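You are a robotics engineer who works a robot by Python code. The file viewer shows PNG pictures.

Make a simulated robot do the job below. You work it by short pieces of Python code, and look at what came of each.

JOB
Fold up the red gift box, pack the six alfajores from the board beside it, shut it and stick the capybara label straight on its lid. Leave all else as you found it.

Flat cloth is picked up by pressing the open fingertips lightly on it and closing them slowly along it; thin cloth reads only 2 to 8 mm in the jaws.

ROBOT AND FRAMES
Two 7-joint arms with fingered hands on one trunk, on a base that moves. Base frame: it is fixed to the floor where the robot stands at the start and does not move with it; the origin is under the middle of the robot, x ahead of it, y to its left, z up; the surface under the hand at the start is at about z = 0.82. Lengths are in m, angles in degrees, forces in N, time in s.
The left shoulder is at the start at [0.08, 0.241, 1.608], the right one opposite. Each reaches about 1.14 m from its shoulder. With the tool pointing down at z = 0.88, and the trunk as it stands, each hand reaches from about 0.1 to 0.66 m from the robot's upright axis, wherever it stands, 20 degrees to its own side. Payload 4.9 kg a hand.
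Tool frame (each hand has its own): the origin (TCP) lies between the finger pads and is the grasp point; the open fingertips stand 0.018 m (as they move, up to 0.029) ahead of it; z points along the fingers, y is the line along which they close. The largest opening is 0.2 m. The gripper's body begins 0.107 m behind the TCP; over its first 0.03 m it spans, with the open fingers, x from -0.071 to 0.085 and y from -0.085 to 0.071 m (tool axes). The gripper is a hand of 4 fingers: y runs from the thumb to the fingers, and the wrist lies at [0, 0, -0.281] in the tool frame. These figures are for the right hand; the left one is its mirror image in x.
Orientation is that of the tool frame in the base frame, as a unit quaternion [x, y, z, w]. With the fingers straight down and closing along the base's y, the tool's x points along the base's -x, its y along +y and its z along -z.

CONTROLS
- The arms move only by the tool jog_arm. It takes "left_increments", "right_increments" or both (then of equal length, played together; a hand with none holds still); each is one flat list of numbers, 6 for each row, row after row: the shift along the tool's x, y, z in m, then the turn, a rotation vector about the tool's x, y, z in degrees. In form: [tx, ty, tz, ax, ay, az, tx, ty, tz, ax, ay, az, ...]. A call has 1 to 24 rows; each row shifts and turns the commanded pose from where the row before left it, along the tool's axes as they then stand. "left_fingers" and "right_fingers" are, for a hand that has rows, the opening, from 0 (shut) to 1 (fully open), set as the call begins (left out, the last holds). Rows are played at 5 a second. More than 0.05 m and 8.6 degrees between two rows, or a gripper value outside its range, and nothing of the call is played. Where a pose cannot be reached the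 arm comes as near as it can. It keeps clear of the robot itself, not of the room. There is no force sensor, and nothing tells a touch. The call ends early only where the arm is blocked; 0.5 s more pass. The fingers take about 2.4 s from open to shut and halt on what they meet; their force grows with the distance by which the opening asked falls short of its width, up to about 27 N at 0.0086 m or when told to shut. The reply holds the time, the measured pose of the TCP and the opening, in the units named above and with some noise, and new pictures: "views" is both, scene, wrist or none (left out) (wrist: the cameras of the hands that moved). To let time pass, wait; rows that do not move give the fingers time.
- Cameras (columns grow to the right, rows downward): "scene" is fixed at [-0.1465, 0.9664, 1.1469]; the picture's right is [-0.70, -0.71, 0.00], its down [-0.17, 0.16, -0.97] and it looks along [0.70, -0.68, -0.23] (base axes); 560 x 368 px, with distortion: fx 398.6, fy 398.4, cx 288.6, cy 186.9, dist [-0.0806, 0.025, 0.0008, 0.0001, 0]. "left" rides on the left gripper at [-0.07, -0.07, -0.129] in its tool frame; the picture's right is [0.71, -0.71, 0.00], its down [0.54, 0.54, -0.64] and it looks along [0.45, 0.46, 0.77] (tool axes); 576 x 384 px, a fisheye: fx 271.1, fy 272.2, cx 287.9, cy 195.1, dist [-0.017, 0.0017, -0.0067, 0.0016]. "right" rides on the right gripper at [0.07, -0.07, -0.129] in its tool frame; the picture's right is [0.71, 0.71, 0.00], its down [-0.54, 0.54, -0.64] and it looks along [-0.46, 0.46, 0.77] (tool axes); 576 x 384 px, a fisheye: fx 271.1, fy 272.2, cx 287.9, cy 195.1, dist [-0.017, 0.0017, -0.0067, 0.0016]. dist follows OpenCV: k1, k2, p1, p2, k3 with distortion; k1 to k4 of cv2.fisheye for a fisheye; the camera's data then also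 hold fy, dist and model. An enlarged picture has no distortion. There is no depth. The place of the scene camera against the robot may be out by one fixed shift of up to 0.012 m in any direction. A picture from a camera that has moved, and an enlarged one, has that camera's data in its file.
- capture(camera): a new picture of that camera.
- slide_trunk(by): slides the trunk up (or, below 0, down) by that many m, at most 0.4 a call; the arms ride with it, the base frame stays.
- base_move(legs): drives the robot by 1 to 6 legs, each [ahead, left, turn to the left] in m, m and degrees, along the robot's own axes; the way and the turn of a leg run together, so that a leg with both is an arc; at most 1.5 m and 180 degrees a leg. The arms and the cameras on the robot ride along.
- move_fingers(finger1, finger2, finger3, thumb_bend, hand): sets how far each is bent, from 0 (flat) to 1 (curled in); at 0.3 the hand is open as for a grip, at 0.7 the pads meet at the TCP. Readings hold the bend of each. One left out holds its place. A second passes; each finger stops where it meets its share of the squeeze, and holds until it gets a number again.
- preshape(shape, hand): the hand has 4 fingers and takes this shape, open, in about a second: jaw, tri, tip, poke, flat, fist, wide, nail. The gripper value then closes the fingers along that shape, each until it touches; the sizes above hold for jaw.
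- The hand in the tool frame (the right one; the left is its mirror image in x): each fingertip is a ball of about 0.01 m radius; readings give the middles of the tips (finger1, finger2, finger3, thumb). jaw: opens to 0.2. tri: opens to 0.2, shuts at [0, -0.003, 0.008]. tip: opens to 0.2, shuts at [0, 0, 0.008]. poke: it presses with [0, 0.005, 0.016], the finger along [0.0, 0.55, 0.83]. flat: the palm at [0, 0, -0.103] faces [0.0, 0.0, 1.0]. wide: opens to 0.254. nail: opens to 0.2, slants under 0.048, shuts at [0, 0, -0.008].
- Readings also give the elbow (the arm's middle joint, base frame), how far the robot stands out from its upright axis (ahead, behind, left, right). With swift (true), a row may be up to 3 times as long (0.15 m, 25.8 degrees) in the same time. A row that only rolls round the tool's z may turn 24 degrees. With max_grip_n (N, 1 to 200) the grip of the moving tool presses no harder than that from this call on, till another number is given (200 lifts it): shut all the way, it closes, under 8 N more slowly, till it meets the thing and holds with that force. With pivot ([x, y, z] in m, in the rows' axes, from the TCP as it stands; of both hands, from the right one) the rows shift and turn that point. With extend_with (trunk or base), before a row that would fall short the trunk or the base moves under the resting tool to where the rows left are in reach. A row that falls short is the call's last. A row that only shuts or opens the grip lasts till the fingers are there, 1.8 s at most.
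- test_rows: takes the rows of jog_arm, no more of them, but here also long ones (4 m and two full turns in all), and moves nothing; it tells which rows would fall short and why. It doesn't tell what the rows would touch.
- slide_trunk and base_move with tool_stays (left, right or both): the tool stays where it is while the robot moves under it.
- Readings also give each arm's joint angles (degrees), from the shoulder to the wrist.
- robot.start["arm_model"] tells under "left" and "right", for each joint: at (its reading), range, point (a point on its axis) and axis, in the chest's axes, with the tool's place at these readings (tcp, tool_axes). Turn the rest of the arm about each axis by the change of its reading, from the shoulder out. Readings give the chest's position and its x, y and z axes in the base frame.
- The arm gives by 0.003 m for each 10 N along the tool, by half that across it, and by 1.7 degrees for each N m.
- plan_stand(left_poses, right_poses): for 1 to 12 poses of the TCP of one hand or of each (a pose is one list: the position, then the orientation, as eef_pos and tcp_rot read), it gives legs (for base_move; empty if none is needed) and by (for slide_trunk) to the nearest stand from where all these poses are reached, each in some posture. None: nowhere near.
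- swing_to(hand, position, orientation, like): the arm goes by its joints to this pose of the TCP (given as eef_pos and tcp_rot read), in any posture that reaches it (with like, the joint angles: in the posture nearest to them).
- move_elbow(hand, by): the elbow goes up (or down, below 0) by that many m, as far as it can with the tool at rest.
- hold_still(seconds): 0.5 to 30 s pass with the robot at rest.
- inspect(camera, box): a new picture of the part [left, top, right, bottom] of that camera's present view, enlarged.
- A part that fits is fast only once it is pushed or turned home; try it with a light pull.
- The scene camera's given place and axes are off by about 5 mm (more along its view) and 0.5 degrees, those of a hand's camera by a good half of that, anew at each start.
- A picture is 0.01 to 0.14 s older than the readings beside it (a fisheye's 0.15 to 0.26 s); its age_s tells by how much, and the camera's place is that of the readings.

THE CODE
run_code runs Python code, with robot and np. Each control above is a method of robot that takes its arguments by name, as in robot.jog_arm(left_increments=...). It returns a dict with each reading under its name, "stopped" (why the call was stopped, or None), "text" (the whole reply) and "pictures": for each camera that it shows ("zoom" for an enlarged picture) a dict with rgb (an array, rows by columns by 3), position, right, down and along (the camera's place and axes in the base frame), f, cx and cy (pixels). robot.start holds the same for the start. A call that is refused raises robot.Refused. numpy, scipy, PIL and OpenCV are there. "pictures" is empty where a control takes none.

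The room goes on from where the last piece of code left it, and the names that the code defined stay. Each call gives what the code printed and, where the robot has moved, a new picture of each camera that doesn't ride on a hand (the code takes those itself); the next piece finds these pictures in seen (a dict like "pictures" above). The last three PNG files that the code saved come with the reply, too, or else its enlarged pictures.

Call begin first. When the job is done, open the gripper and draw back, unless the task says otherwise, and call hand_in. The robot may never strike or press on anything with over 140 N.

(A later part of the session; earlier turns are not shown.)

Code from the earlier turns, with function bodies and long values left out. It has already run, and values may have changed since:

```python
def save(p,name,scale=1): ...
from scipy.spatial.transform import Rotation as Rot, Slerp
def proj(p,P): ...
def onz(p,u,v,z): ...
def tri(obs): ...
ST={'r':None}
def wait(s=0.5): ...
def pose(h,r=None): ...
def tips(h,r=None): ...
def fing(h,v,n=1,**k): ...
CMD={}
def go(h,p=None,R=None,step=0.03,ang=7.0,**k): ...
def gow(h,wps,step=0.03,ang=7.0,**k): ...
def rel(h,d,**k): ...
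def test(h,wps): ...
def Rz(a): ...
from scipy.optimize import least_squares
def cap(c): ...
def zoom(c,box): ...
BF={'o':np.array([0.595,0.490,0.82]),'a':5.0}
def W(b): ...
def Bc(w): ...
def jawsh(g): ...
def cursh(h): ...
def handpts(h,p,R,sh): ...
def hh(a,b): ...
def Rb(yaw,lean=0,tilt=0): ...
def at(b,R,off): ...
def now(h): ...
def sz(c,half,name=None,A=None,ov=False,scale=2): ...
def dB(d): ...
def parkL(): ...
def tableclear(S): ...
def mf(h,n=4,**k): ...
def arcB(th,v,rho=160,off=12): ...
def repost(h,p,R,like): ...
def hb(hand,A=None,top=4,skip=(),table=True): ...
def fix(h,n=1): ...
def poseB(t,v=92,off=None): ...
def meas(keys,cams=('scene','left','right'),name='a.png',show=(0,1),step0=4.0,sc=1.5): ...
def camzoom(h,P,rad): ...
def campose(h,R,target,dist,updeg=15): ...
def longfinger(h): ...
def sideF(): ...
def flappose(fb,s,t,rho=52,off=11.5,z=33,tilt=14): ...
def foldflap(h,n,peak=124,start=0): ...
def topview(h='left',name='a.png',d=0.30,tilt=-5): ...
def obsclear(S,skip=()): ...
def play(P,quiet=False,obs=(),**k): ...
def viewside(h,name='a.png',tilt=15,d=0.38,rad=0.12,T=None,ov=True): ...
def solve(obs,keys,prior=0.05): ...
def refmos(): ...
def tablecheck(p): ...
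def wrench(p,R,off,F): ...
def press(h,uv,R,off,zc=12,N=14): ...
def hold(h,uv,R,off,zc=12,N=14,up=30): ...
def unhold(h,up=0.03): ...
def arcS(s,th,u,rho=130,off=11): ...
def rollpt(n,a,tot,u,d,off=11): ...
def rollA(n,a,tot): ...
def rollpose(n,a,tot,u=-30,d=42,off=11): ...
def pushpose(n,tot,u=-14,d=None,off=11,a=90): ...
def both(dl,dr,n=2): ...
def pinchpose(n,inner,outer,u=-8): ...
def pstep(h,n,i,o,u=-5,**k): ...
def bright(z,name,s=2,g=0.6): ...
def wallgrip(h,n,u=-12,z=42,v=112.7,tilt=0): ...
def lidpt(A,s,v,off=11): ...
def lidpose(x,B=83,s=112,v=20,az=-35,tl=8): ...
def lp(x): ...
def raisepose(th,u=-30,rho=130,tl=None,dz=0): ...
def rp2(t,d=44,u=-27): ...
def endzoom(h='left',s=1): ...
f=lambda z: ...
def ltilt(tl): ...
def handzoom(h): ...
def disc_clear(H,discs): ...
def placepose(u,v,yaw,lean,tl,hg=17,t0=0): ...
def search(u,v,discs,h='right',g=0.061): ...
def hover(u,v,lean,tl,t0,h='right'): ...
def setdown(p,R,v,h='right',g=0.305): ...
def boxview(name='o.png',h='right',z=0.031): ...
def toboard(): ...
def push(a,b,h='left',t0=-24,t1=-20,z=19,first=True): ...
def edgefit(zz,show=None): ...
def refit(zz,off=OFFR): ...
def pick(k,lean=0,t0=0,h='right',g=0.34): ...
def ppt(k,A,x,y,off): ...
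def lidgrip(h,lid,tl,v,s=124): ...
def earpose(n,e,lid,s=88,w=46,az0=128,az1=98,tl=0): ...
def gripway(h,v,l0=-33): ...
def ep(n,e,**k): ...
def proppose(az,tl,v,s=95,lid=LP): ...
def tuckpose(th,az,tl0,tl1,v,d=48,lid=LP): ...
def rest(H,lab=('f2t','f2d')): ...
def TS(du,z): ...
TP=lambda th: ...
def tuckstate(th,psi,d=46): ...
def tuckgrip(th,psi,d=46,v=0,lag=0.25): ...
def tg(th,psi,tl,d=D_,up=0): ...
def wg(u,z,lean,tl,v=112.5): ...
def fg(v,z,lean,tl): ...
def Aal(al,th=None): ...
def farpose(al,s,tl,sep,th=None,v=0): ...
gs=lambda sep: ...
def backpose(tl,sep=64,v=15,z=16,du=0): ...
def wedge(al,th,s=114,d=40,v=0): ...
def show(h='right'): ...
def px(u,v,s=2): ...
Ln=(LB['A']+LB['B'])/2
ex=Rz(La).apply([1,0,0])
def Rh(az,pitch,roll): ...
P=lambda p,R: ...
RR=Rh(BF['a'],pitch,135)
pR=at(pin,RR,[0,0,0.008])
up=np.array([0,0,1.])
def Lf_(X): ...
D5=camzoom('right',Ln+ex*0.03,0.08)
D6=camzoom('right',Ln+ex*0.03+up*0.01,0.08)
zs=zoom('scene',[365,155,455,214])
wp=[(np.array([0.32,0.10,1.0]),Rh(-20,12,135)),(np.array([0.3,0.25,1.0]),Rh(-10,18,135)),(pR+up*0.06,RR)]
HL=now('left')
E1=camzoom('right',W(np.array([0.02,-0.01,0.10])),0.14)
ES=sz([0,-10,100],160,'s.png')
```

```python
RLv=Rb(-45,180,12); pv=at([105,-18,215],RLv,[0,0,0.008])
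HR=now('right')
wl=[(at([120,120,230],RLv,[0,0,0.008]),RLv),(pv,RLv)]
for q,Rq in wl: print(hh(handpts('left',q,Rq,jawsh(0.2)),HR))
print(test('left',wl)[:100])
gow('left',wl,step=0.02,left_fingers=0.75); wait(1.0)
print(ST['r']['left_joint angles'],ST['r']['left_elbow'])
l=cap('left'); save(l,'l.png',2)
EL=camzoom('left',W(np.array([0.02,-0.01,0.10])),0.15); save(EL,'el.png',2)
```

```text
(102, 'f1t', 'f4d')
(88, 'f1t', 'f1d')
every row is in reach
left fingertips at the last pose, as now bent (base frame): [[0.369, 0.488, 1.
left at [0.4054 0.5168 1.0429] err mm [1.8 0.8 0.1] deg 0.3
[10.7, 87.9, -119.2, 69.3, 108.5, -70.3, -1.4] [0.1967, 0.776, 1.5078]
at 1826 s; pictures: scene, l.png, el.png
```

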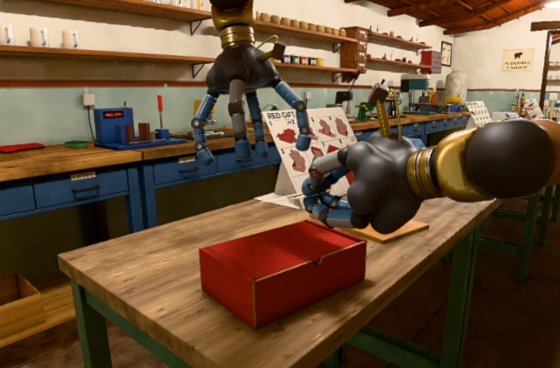

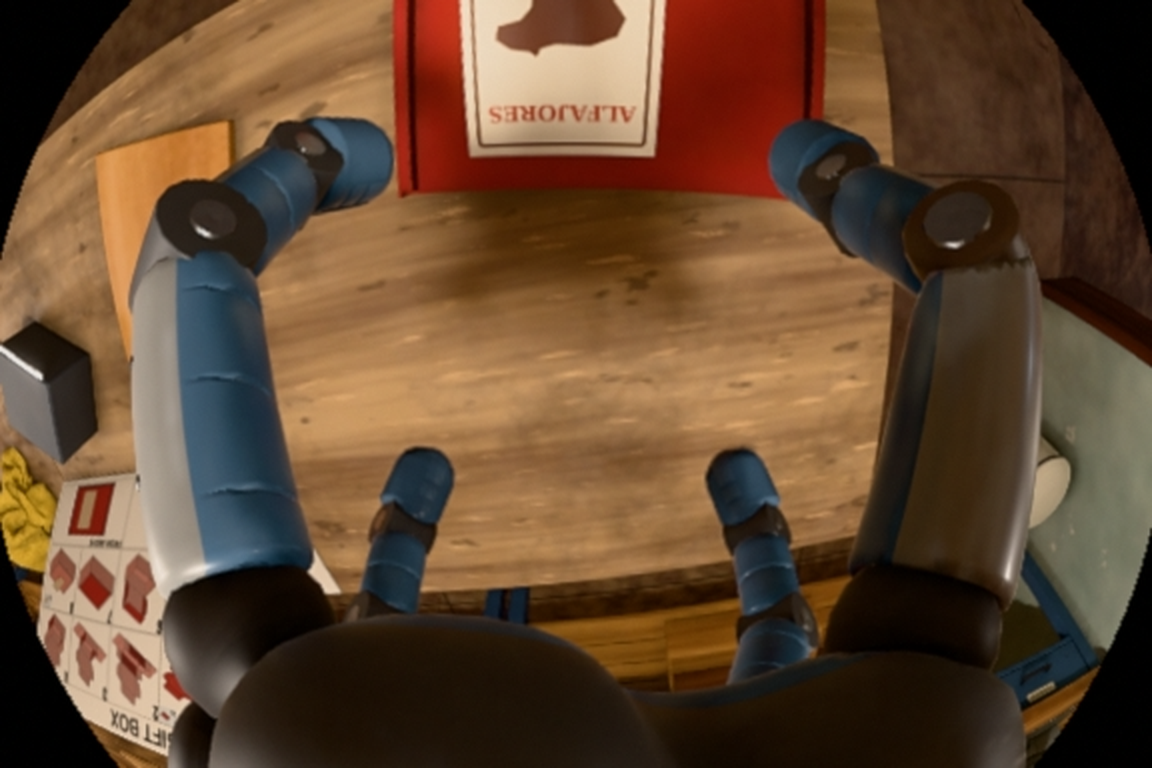

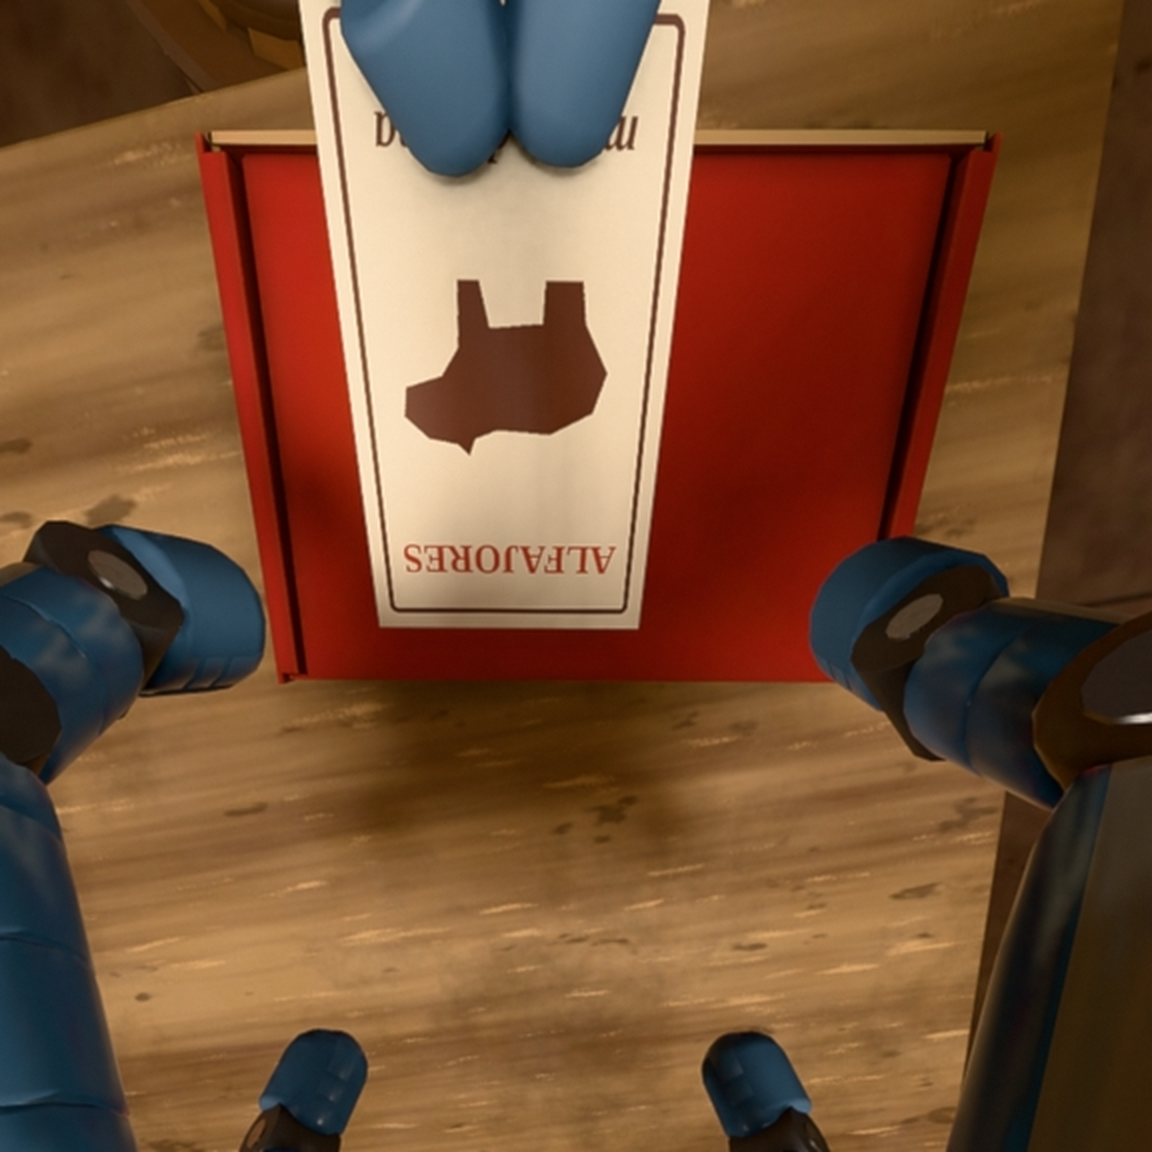

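```python
BC=dict(fr=[-75.7,-117.2,75.5],fl=[-75.7,117.2,75.5],br=[75.7,-117.2,75.5],bl=[75.7,117.2,75.5])
LC=dict(A=[-114.3,-38.05,0],B=[-114.3,38.05,0],C=[0,38.05,0],D=[0,-38.05,0])
def labfit(views,x0=(57,-20,135,0,14,0)):
    """views: (pic, {box corner: px}, {label corner or edge: px or list})"""
    def lab(x):
        R=Rot.from_euler('ZYX',x[3:6],degrees=True); return {k:R.apply(v)+x[:3] for k,v in LC.items()}
    def f(x):
        L=lab(x); r=[]; g=x[6:9]
        for i,(pic,bc,lc) in enumerate(views):
            c=x[9+6*i:15+6*i]
            def pr(b):
                X=W((Rz(g[2]).apply(b)+[g[0],g[1],0])/1000); X=pic['position']+Rot.from_rotvec(np.radians(c[3:])).apply(X-pic['position'])+c[:3]/1000
                return (proj(pic,X)+0.5)*2-0.5
            for k,u in bc.items(): r+=list((pr(np.array(BC[k]))-u)/1.5)
            for k,u in lc.items():
                if len(k)==1: r+=list((pr(L[k])-u)/1.0)
                else:
                    a,b=pr(L[k[0]]),pr(L[k[1]]); n=np.array([b[1]-a[1],a[0]-b[0]]); n/=np.linalg.norm(n)
                    r+=[(np.array(q)-a)@n for q in u]
            r+=list(c[:3]/3)+list(c[3:]/0.4)
        return np.r_[r,g/[10,10,3]]
    s=least_squares(f,np.r_[x0,np.zeros(3+6*len(views))],x_scale=1.0)
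    print('far mid',np.round(s.x[:3],1),'yaw,pitch,roll',np.round(s.x[3:6],2),'box du dv da',np.round(s.x[6:9],2),'max res %.1f'%np.abs(s.fun).max())
    print({k:np.round(v,1).tolist() for k,v in lab(s.x).items()}); print(np.round(s.x[9:].reshape(-1,6),1))
    return s.x
X=labfit([(EL,dict(fr=(195,133),fl=(1001,134),br=(280,684)),dict(D=(379,627),C=(638,629),AD=[(299,0)],BC=[(709,0)])),
 (E1,dict(bl=(301,574),br=(891,577)),dict(C=(533,486),D=(782,484),BC=[(496,620)],AD=[(808,591)],AB=[(583,722),(787,724)])),
 (ES,dict(bl=(51,482),fl=(357,668),fr=(1001,438),br=(657,318)),dict(C=(391,222),A=(837,147)))])
show()
```

```text
far mid [ 51.1 -23.7 139.8] yaw,pitch,roll [-0.58 15.52 -1.06] box du dv da [ 2.73 -2.44 -0.07] max res 1.8
{'A': [-59.2, -60.6, 171.0], 'B': [-58.8, 15.5, 169.7], 'C': [51.3, 14.3, 139.1], 'D': [50.9, -61.7, 140.5]}
[[-1.2  1.6 -2.   0.1  0.  -0. ]
 [-1.5  0.6  0.3 -0.1 -0.1  0. ]
 [ 2.9 -2.4  0.8  0.2  0.3  0.1]]
right [[-44.4, -29.7, 175.3], [-48.9, -28.0, 160.3], [-48.1, -13.2, 159.5], [-44.2, -13.9, 173.7]] g []
at 1826 s; pictures: none, as the robot has not moved
```

```python
def labmove(X,far,pitch,yaw=0,roll=0):
    piv=W((np.array(X[:3])+[X[6],X[7],0])/1000)
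    Rc=Rot.from_euler('ZYX',X[3:6],degrees=True); Rt=Rot.from_euler('ZYX',[yaw,pitch,roll],degrees=True)
    dR=Rz(BF['a'])*Rt*Rc.inv()*Rz(-BF['a']); p,R=CMD['right']
    return piv+dB(np.array(far)-X[:3])+dR.apply(p-piv),dR*R
p,R=labmove(X,[57.1,-20.3,82.5],18)
perr=pose('right')[0]-CMD['right'][0]
print(hb(handpts('right',p+perr-up*0.008-dB([2.7,-2.4,0]),R,cursh('right'))),hb(handpts('right',p+perr-up*0.008-dB([2.7,-2.4,0]),R,jawsh(0.02))))
go('right',p,R,step=0.006,ang=1.5); wait(1.0); show()
E1=camzoom('right',W(np.array([0.03,-0.0,0.08])),0.14); save(E1,'d.png',2)
ES=sz([0,-10,80],160,'s.png')
EL=camzoom('left',W(np.array([0.0,-0.0,0.08])),0.14); save(EL,'el.png',2)
```

```text
[(10, 'F', 'f2m'), (13, 'T', 'f2m'), (13, 'lid', 'f2d'), (55, 'Rb', 'f2m')] [(5, 'F', 'f2m'), (7, 'lid', 'f2d'), (9, 'T', 'f2d'), (53, 'Rb', 'f2m')]
right at [0.2536 0.5259 0.9348] err mm [-1.5 -1.5 -1.6] deg 0.5
right [[-34.2, -28.4, 119.7], [-39.4, -26.5, 104.9], [-38.6, -11.7, 104.3], [-34.2, -12.6, 118.3]] g []
at 1829 s; pictures: scene, d.png, s.png, el.png
```

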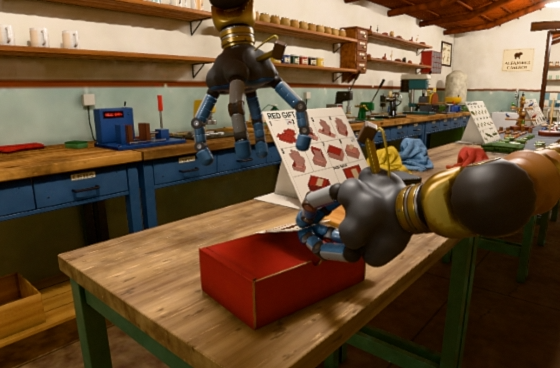

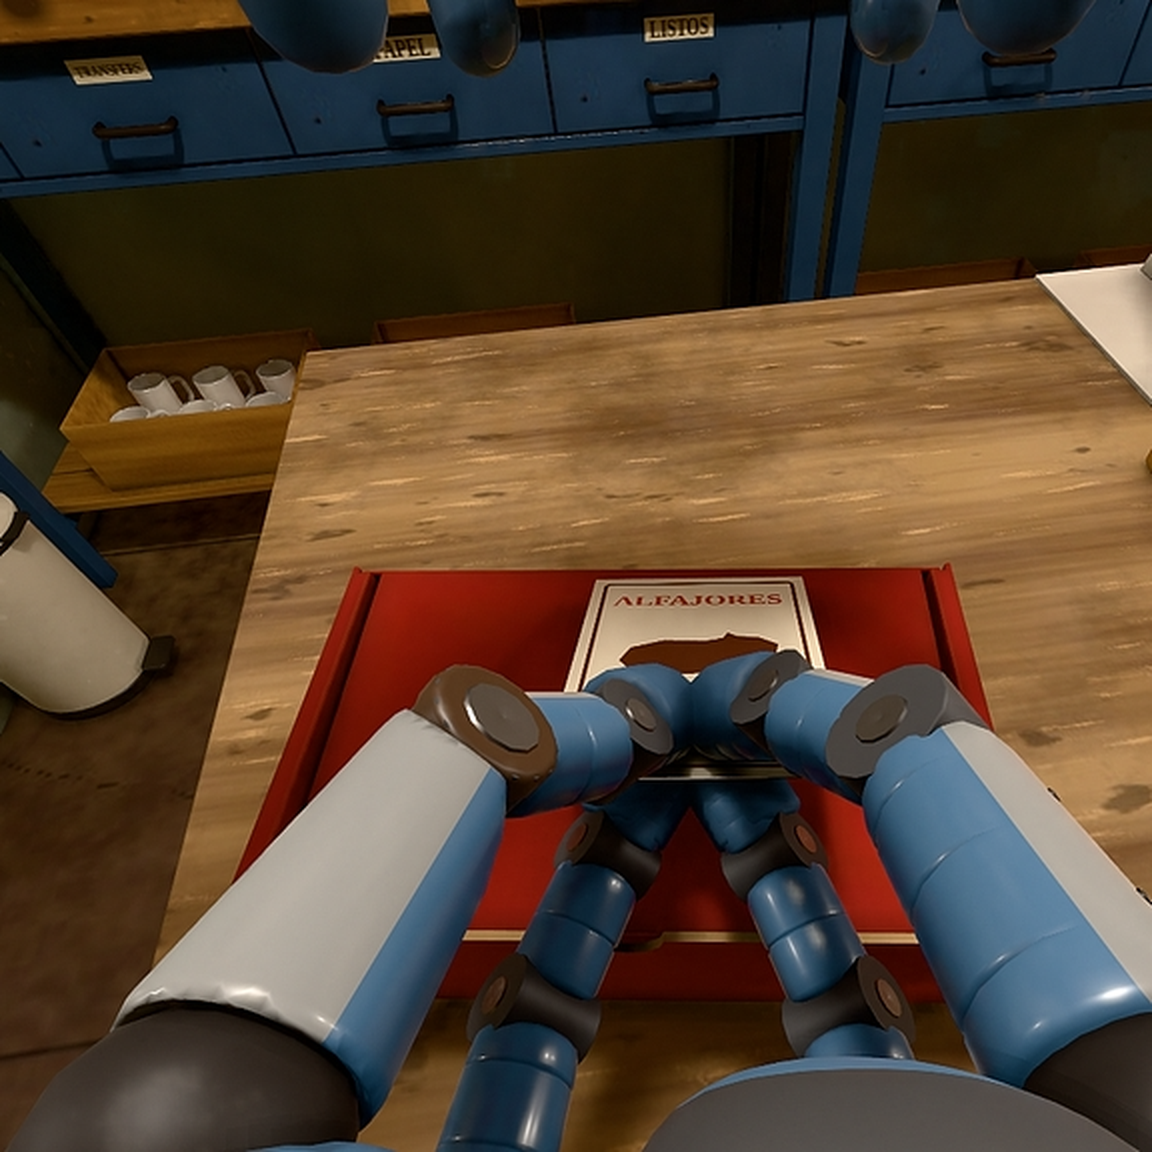

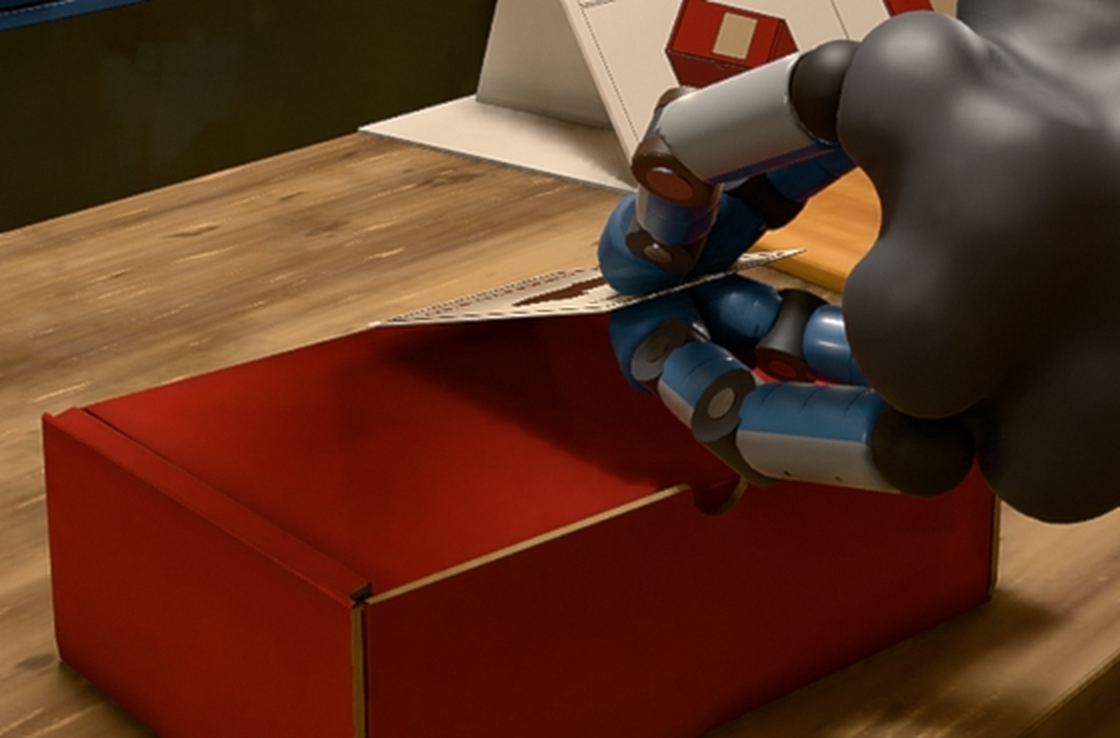

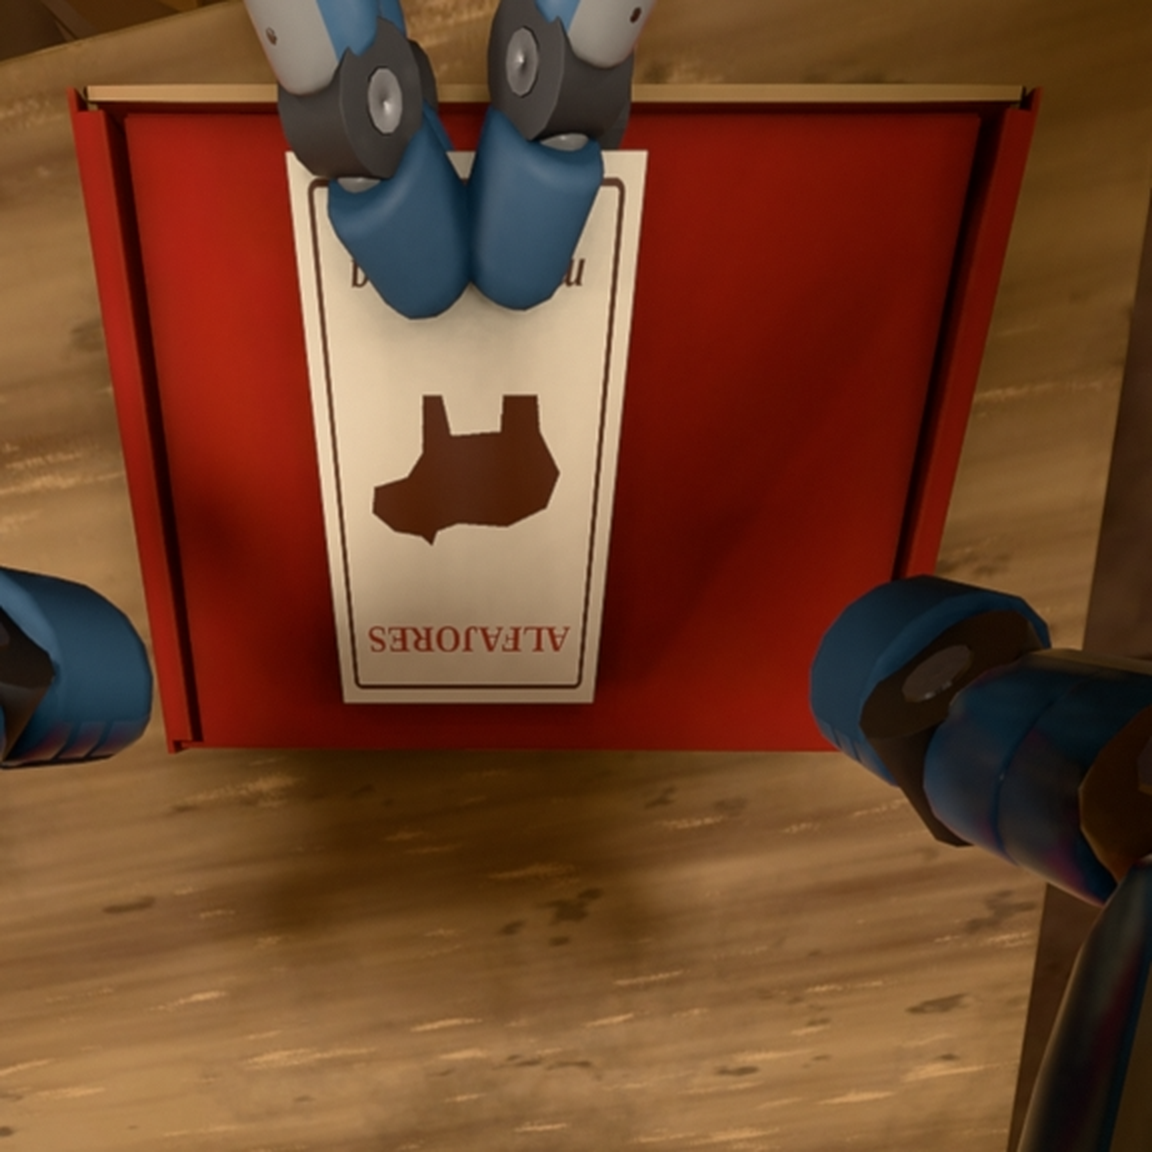

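```python
X=labfit([(EL,dict(fr=(68,89),fl=(1043,89),br=(169,753)),dict(D=(344,702),C=(593,703),A=(286,152),B=(647,151))),
 (E1,dict(bl=(355,567),br=(948,563)),dict(C=(595,580),D=(802,577),BC=[(564,691)],AD=[(825,670)])),
 (ES,dict(bl=(43,412),fl=(352,602)),dict(C=(367,326),A=(805,250)))],x0=(57,-20,83,0,18,0))
```

```text
far mid [ 59.  -19.6  83.3] yaw,pitch,roll [ 0.16 17.69 -0.47] box du dv da [ 3.25 -2.15 -0.14] max res 1.0
{'A': [-49.7, -58.0, 118.4], 'B': [-50.1, 18.1, 117.8], 'C': [58.8, 18.4, 83.0], 'D': [59.2, -57.7, 83.6]}
[[-2.1  1.6 -1.7  0.1 -0.1  0. ]
 [-0.7  0.2  2.1  0.  -0.1  0.1]
 [ 3.1 -2.1  0.6  0.2  0.2 -0.1]]
at 1829 s; pictures: none, as the robot has not moved
```

```python
p,R=labmove(X,[57.1,-20.3,76.0],17.7)
go('right',p,R,step=0.002,ang=1.0,allow='all'); wait(0.5); show()
def pinpose(u,v,z,sep=50,tl=0):
    R=Rb(-45,180,tl); d=np.array([np.cos(np.radians(tl)),0,-np.sin(np.radians(tl))]); return at(np.array([u,v,z])+d*sep/2,R,[0,0,0.008]),R
HR=now('right')
for z in (130,100,85): print(hh(handpts('left',*pinpose(55,-21.5,z),jawsh(gs(50)*0.2)),HR))
fing('left',gs(50),2); wait(1.0)
gow('left',[pinpose(55,-21.5,150),pinpose(55,-21.5,97)],step=0.015); wait(0.8); show('left')
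E1=camzoom('right',W(np.array([0.05,-0.02,0.08])),0.09); save(E1,'d.png',2)
ES=sz([30,-10,90],100,'s.png')
EL=camzoom('left',W(np.array([0.04,-0.02,0.08])),0.10); save(EL,'el.png',2)
```

```text
right at [0.2505 0.5258 0.9295] err mm [-2.8 -1.3  0.4] deg 0.6
right [[-36.0, -27.3, 113.7], [-42.1, -27.1, 99.7], [-41.3, -12.3, 99.2], [-36.3, -11.9, 114.3]] g []
(69, 'f4d', 'f4t')
(62, 'f4m', 'f4d')
(59, 'f4m', 'f4d')
left at [0.3787 0.5148 0.9244] err mm [ 2.   0.2 -0.6] deg 0.3
left [[57.6, -46.4, 96.7], [106.0, -46.3, 96.3], [107.0, 3.3, 96.2], [56.2, 2.5, 96.8]] g []
at 1837 s; pictures: scene, d.png, s.png, el.png
```

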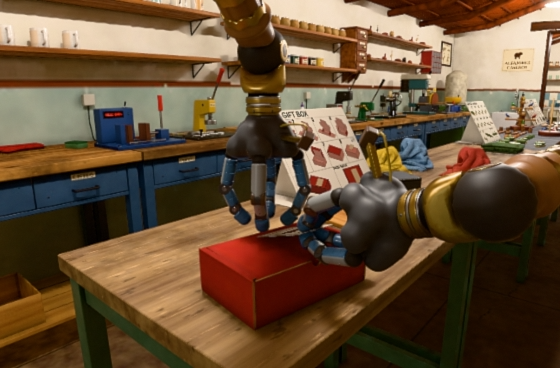

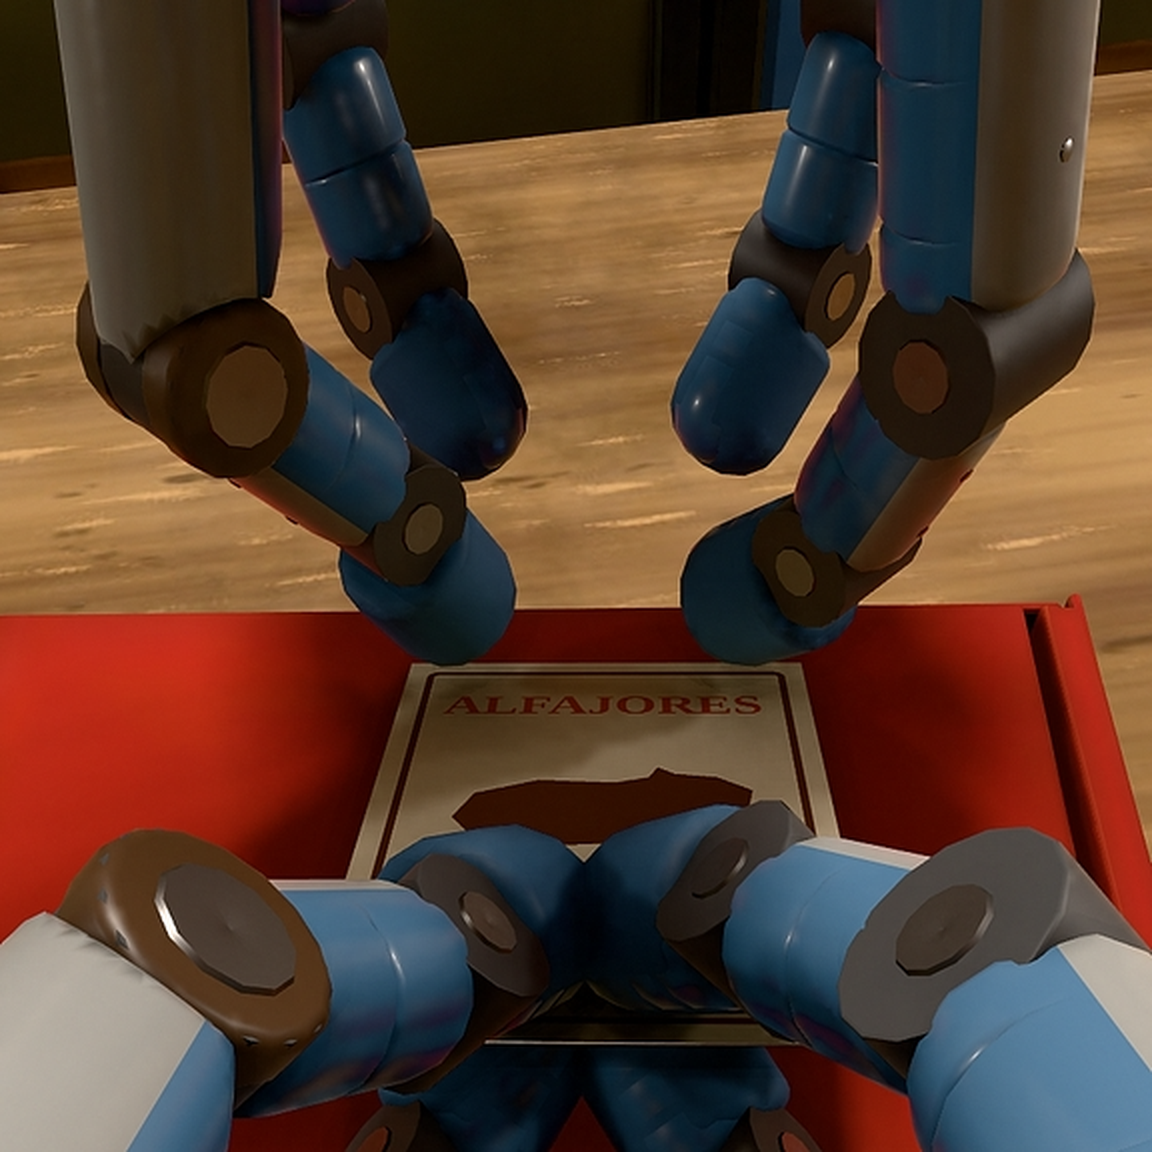

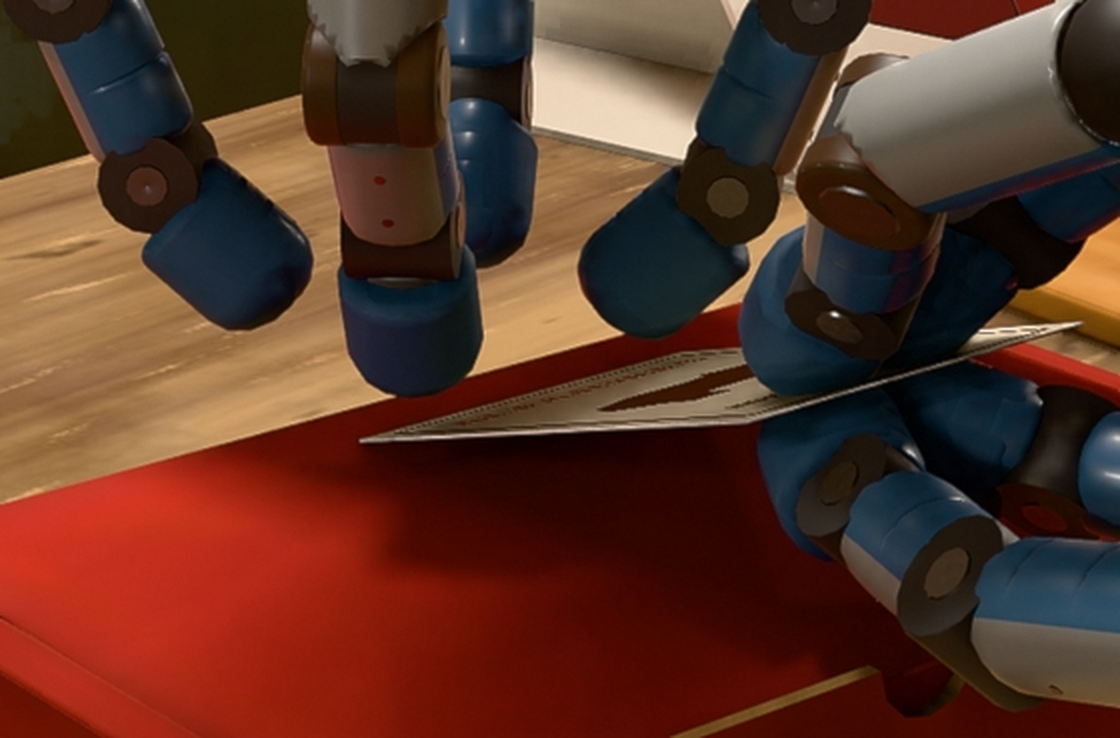

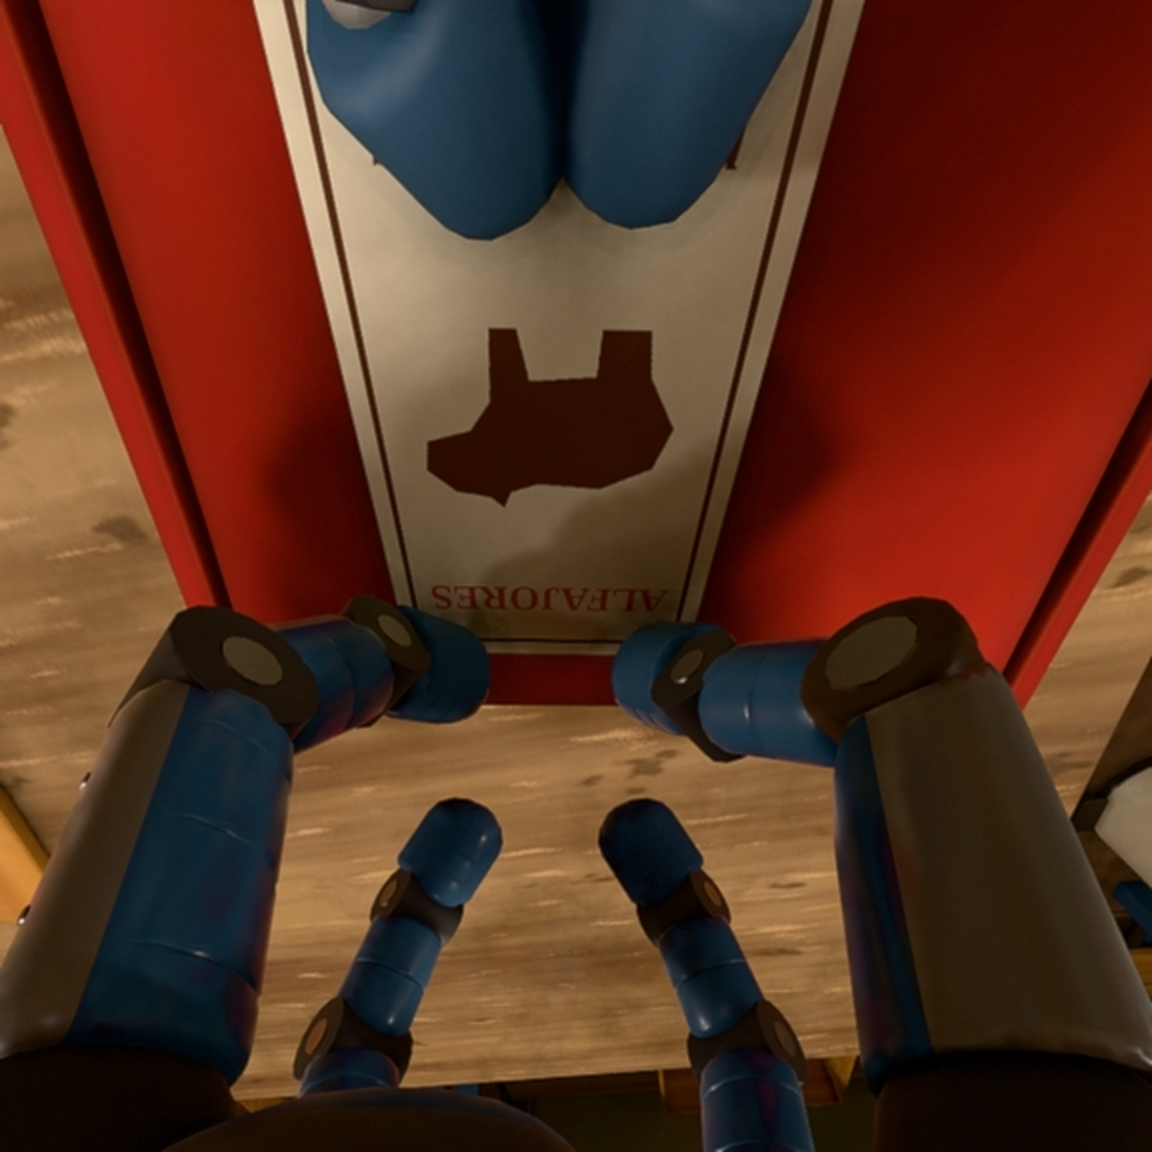

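```python
print('left cam far edge',Bc(onz(EL,*px(550,655),0.82+0.076))*1000,'lid back',Bc(onz(EL,*px(550,704),0.82+0.0745))*1000)
for T in tips('left'): print((proj(EL,T)+0.5)*2-0.5,(proj(ES,T)+0.5)*2-0.5,(proj(E1,T)+0.5)*2-0.5)
print('C',Bc(tri([(E1,*px(412,662)),(ES,*px(360,441))])[0])*1000)
print('tip f4',Bc(tri([(E1,*px(455,600)),(ES,*px(412,338))])[0])*1000,'tip f1',Bc(tri([(E1,*px(742,600)),(ES,*px(640,280))])[0])*1000)
print('right cam far edge',Bc(onz(E1,*px(412,662),0.82+0.076))*1000,Bc(onz(E1,*px(801,662),0.82+0.076))*1000,'lid back',Bc(onz(E1,*px(600,608),0.82+0.0745))*1000)
```

```text
left cam far edge [ 57.2764 -22.3643  76.    ] lid back [ 73.3592 -22.2937  74.5   ]
[452.7167 693.0485] [622.9705 260.7627] [724.3491 580.0133]
[469.0289 836.2277] [469.4039 204.9006] [713.4284 419.6791]
[634.1494 839.7805] [260.9051 252.8878] [466.4816 420.7478]
[650.6394 689.2539] [421.2334 315.1123] [454.1407 587.7695]
C [61.5281 13.4827 74.2004]
tip f4 [58.644   2.9684 91.9683] tip f1 [ 57.1618 -49.9933  92.3497]
right cam far edge [60.6529 13.4822 76.    ] [ 59.5859 -62.9207  76.    ] lid back [ 77.5744 -23.5103  74.5   ]
at 1837 s; pictures: none, as the robot has not moved
```

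```python
gow('left',[pinpose(51.5,-22.5,94),pinpose(51.5,-22.5,89.5)],step=0.002,allow='all',quiet=True); wait(0.5); show('left')
ES=sz([30,-10,90],100,'s0.png')
go('left',*pinpose(51.5,-22.5,86),step=0.001,allow='all',quiet=True); wait(0.8); show('left'); show()
E1=camzoom('right',W(np.array([0.05,-0.02,0.08])),0.13); save(E1,'d.png',2)
ES=sz([30,-10,90],100,'s.png')
```

```text
left [[54.3, -46.3, 89.4], [102.7, -46.4, 89.1], [103.8, 3.2, 89.1], [53.9, 2.0, 89.9]] g []
left [[54.8, -46.9, 89.9], [103.2, -47.1, 89.4], [104.4, 2.5, 89.6], [53.9, 1.8, 89.5]] g []
right [[-35.9, -27.7, 113.7], [-42.4, -27.0, 99.6], [-41.3, -12.3, 99.1], [-35.9, -12.6, 113.3]] g []
at 1841 s; pictures: scene, s0.png, d.png, s.png
```

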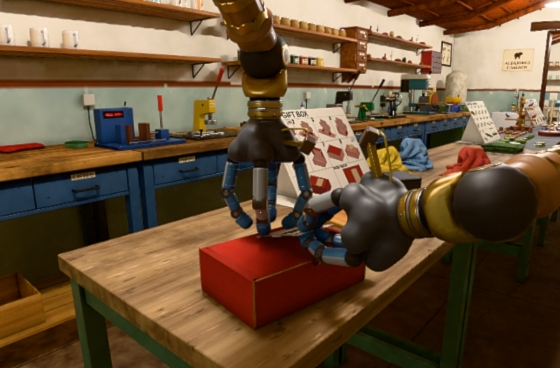

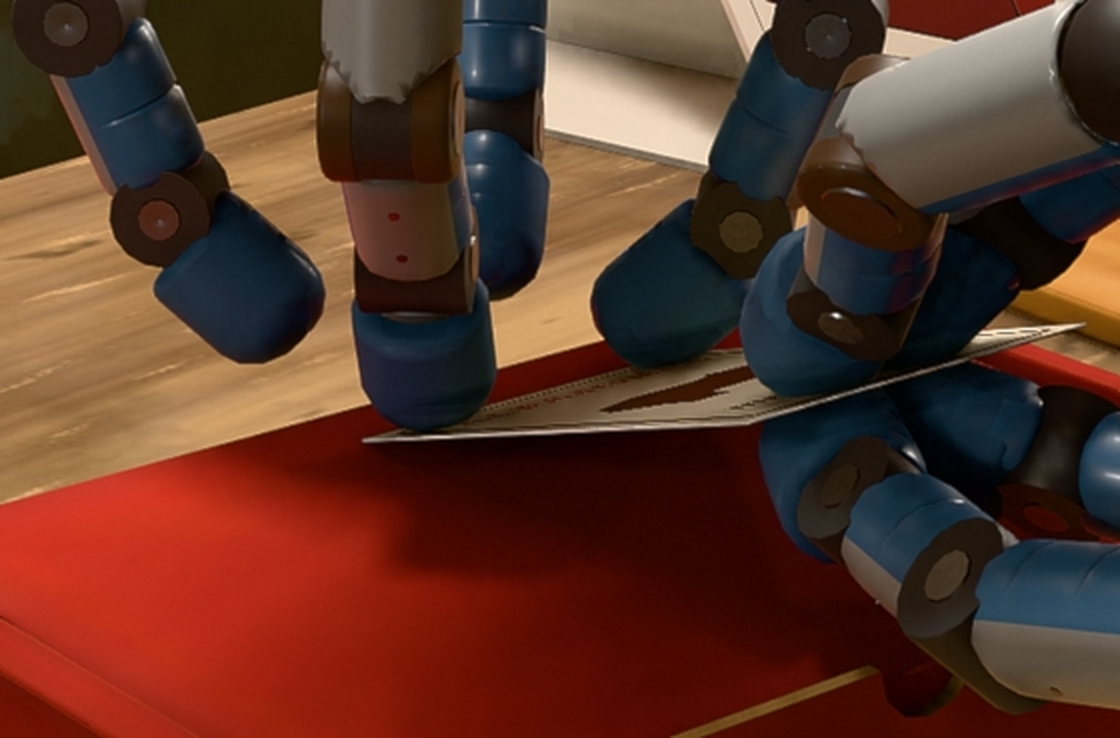

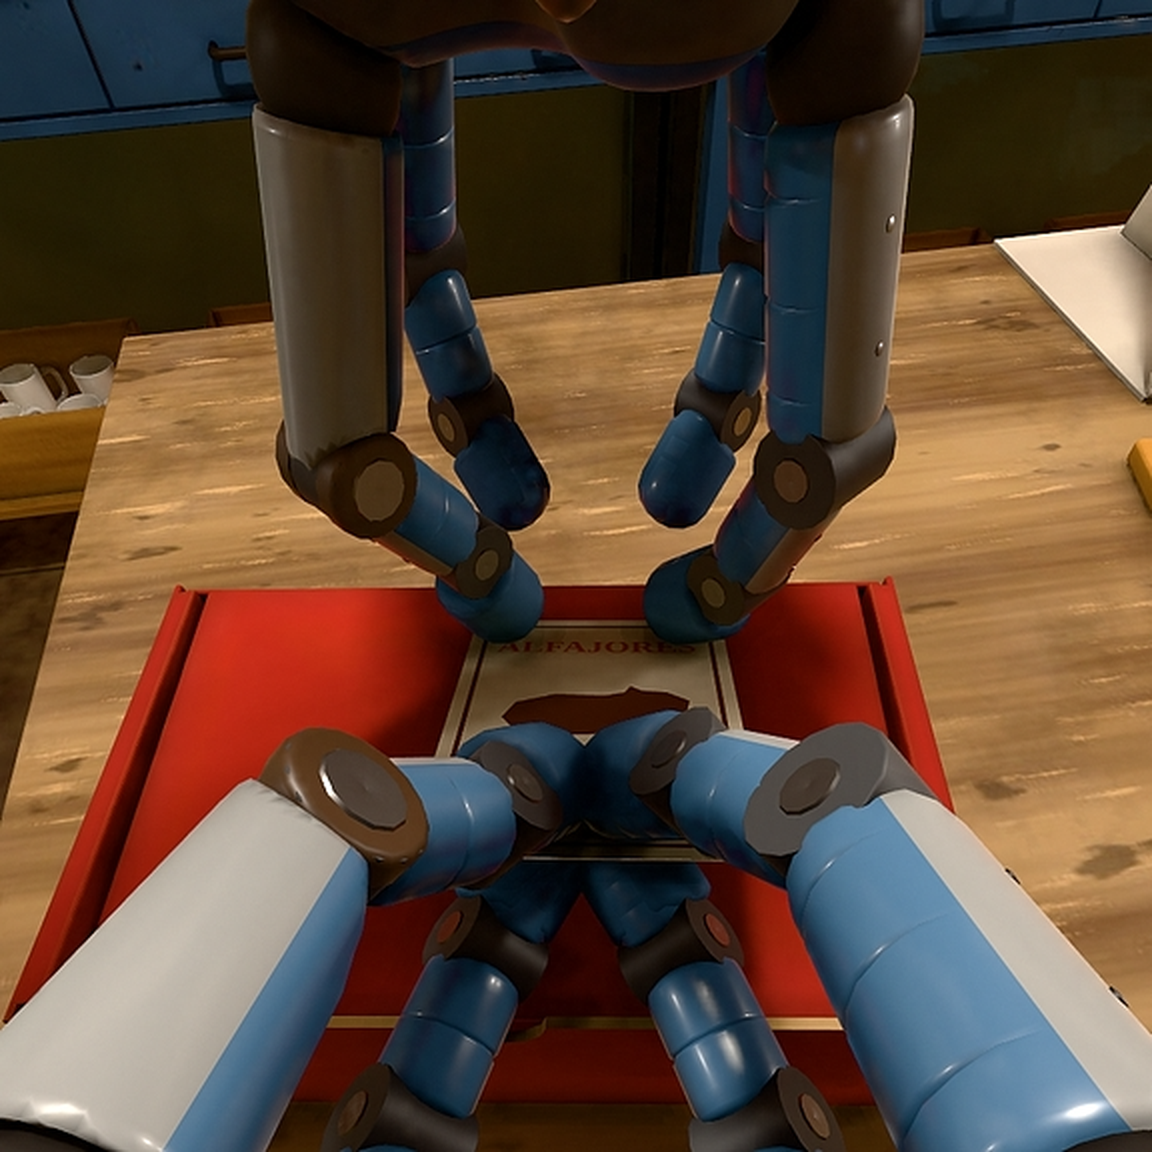

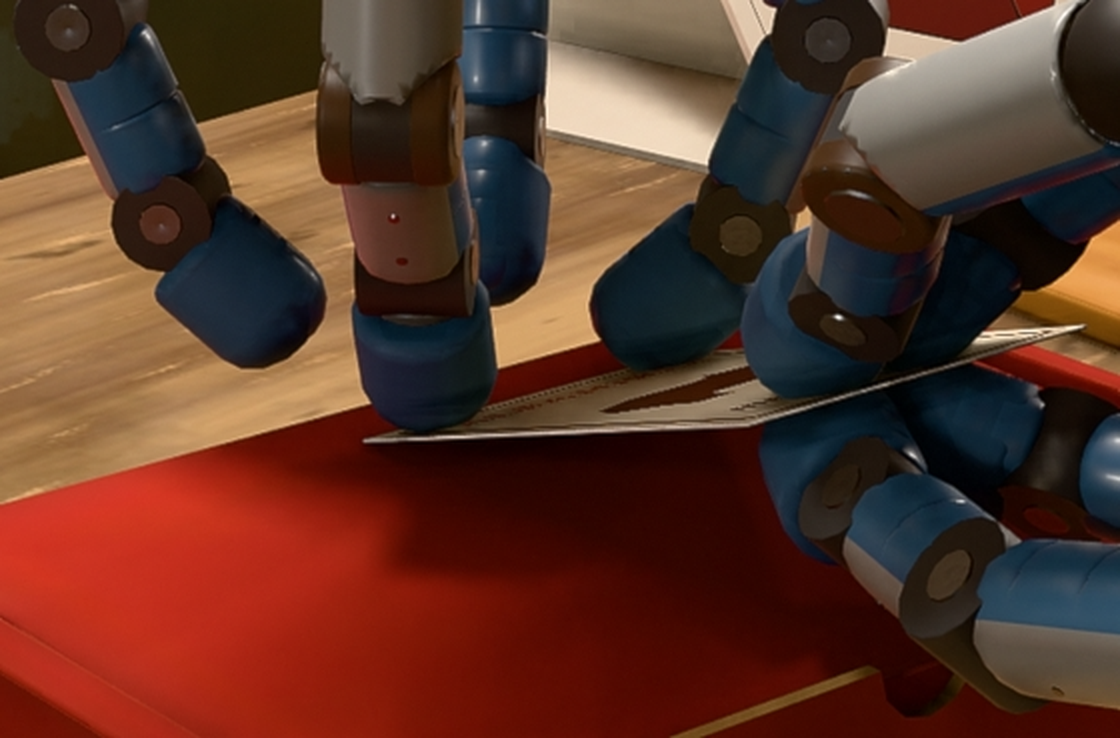

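```python
fing('right',0.075,3); wait(1.0); show(); show('left')
ES=sz([0,-10,90],120,'s0.png')
rel('right',dB([-14,0,0]),step=0.002,allow='all',quiet=True); wait(0.5); show(); show('left')
ES=sz([0,-10,90],120,'s1.png')
rel('right',dB([-22,0,0]),step=0.002,allow='all',quiet=True); wait(0.8); show(); show('left')
ES=sz([0,-10,90],120,'s2.png')
```

```text
right [[-35.9, -32.8, 117.1], [-43.9, -31.7, 94.6], [-43.7, -7.6, 95.5], [-34.9, -8.5, 118.4]] g []
left [[55.0, -47.4, 90.0], [103.3, -47.5, 89.5], [104.5, 2.0, 89.7], [54.0, 1.3, 89.6]] g []
right [[-50.5, -33.6, 118.3], [-58.5, -32.4, 95.8], [-58.3, -8.3, 96.7], [-49.4, -9.2, 119.5]] g []
left [[54.8, -47.4, 89.7], [103.1, -47.6, 89.1], [104.3, 2.0, 89.4], [53.8, 1.3, 89.4]] g []
right [[-72.7, -33.3, 116.9], [-80.7, -32.1, 94.4], [-79.2, -7.4, 94.7], [-71.4, -8.9, 118.1]] g []
left [[52.5, -47.4, 87.5], [100.8, -47.3, 87.1], [101.8, 2.3, 87.0], [51.3, 1.4, 86.8]] g []
at 1850 s; pictures: scene, s0.png, s1.png, s2.png
```

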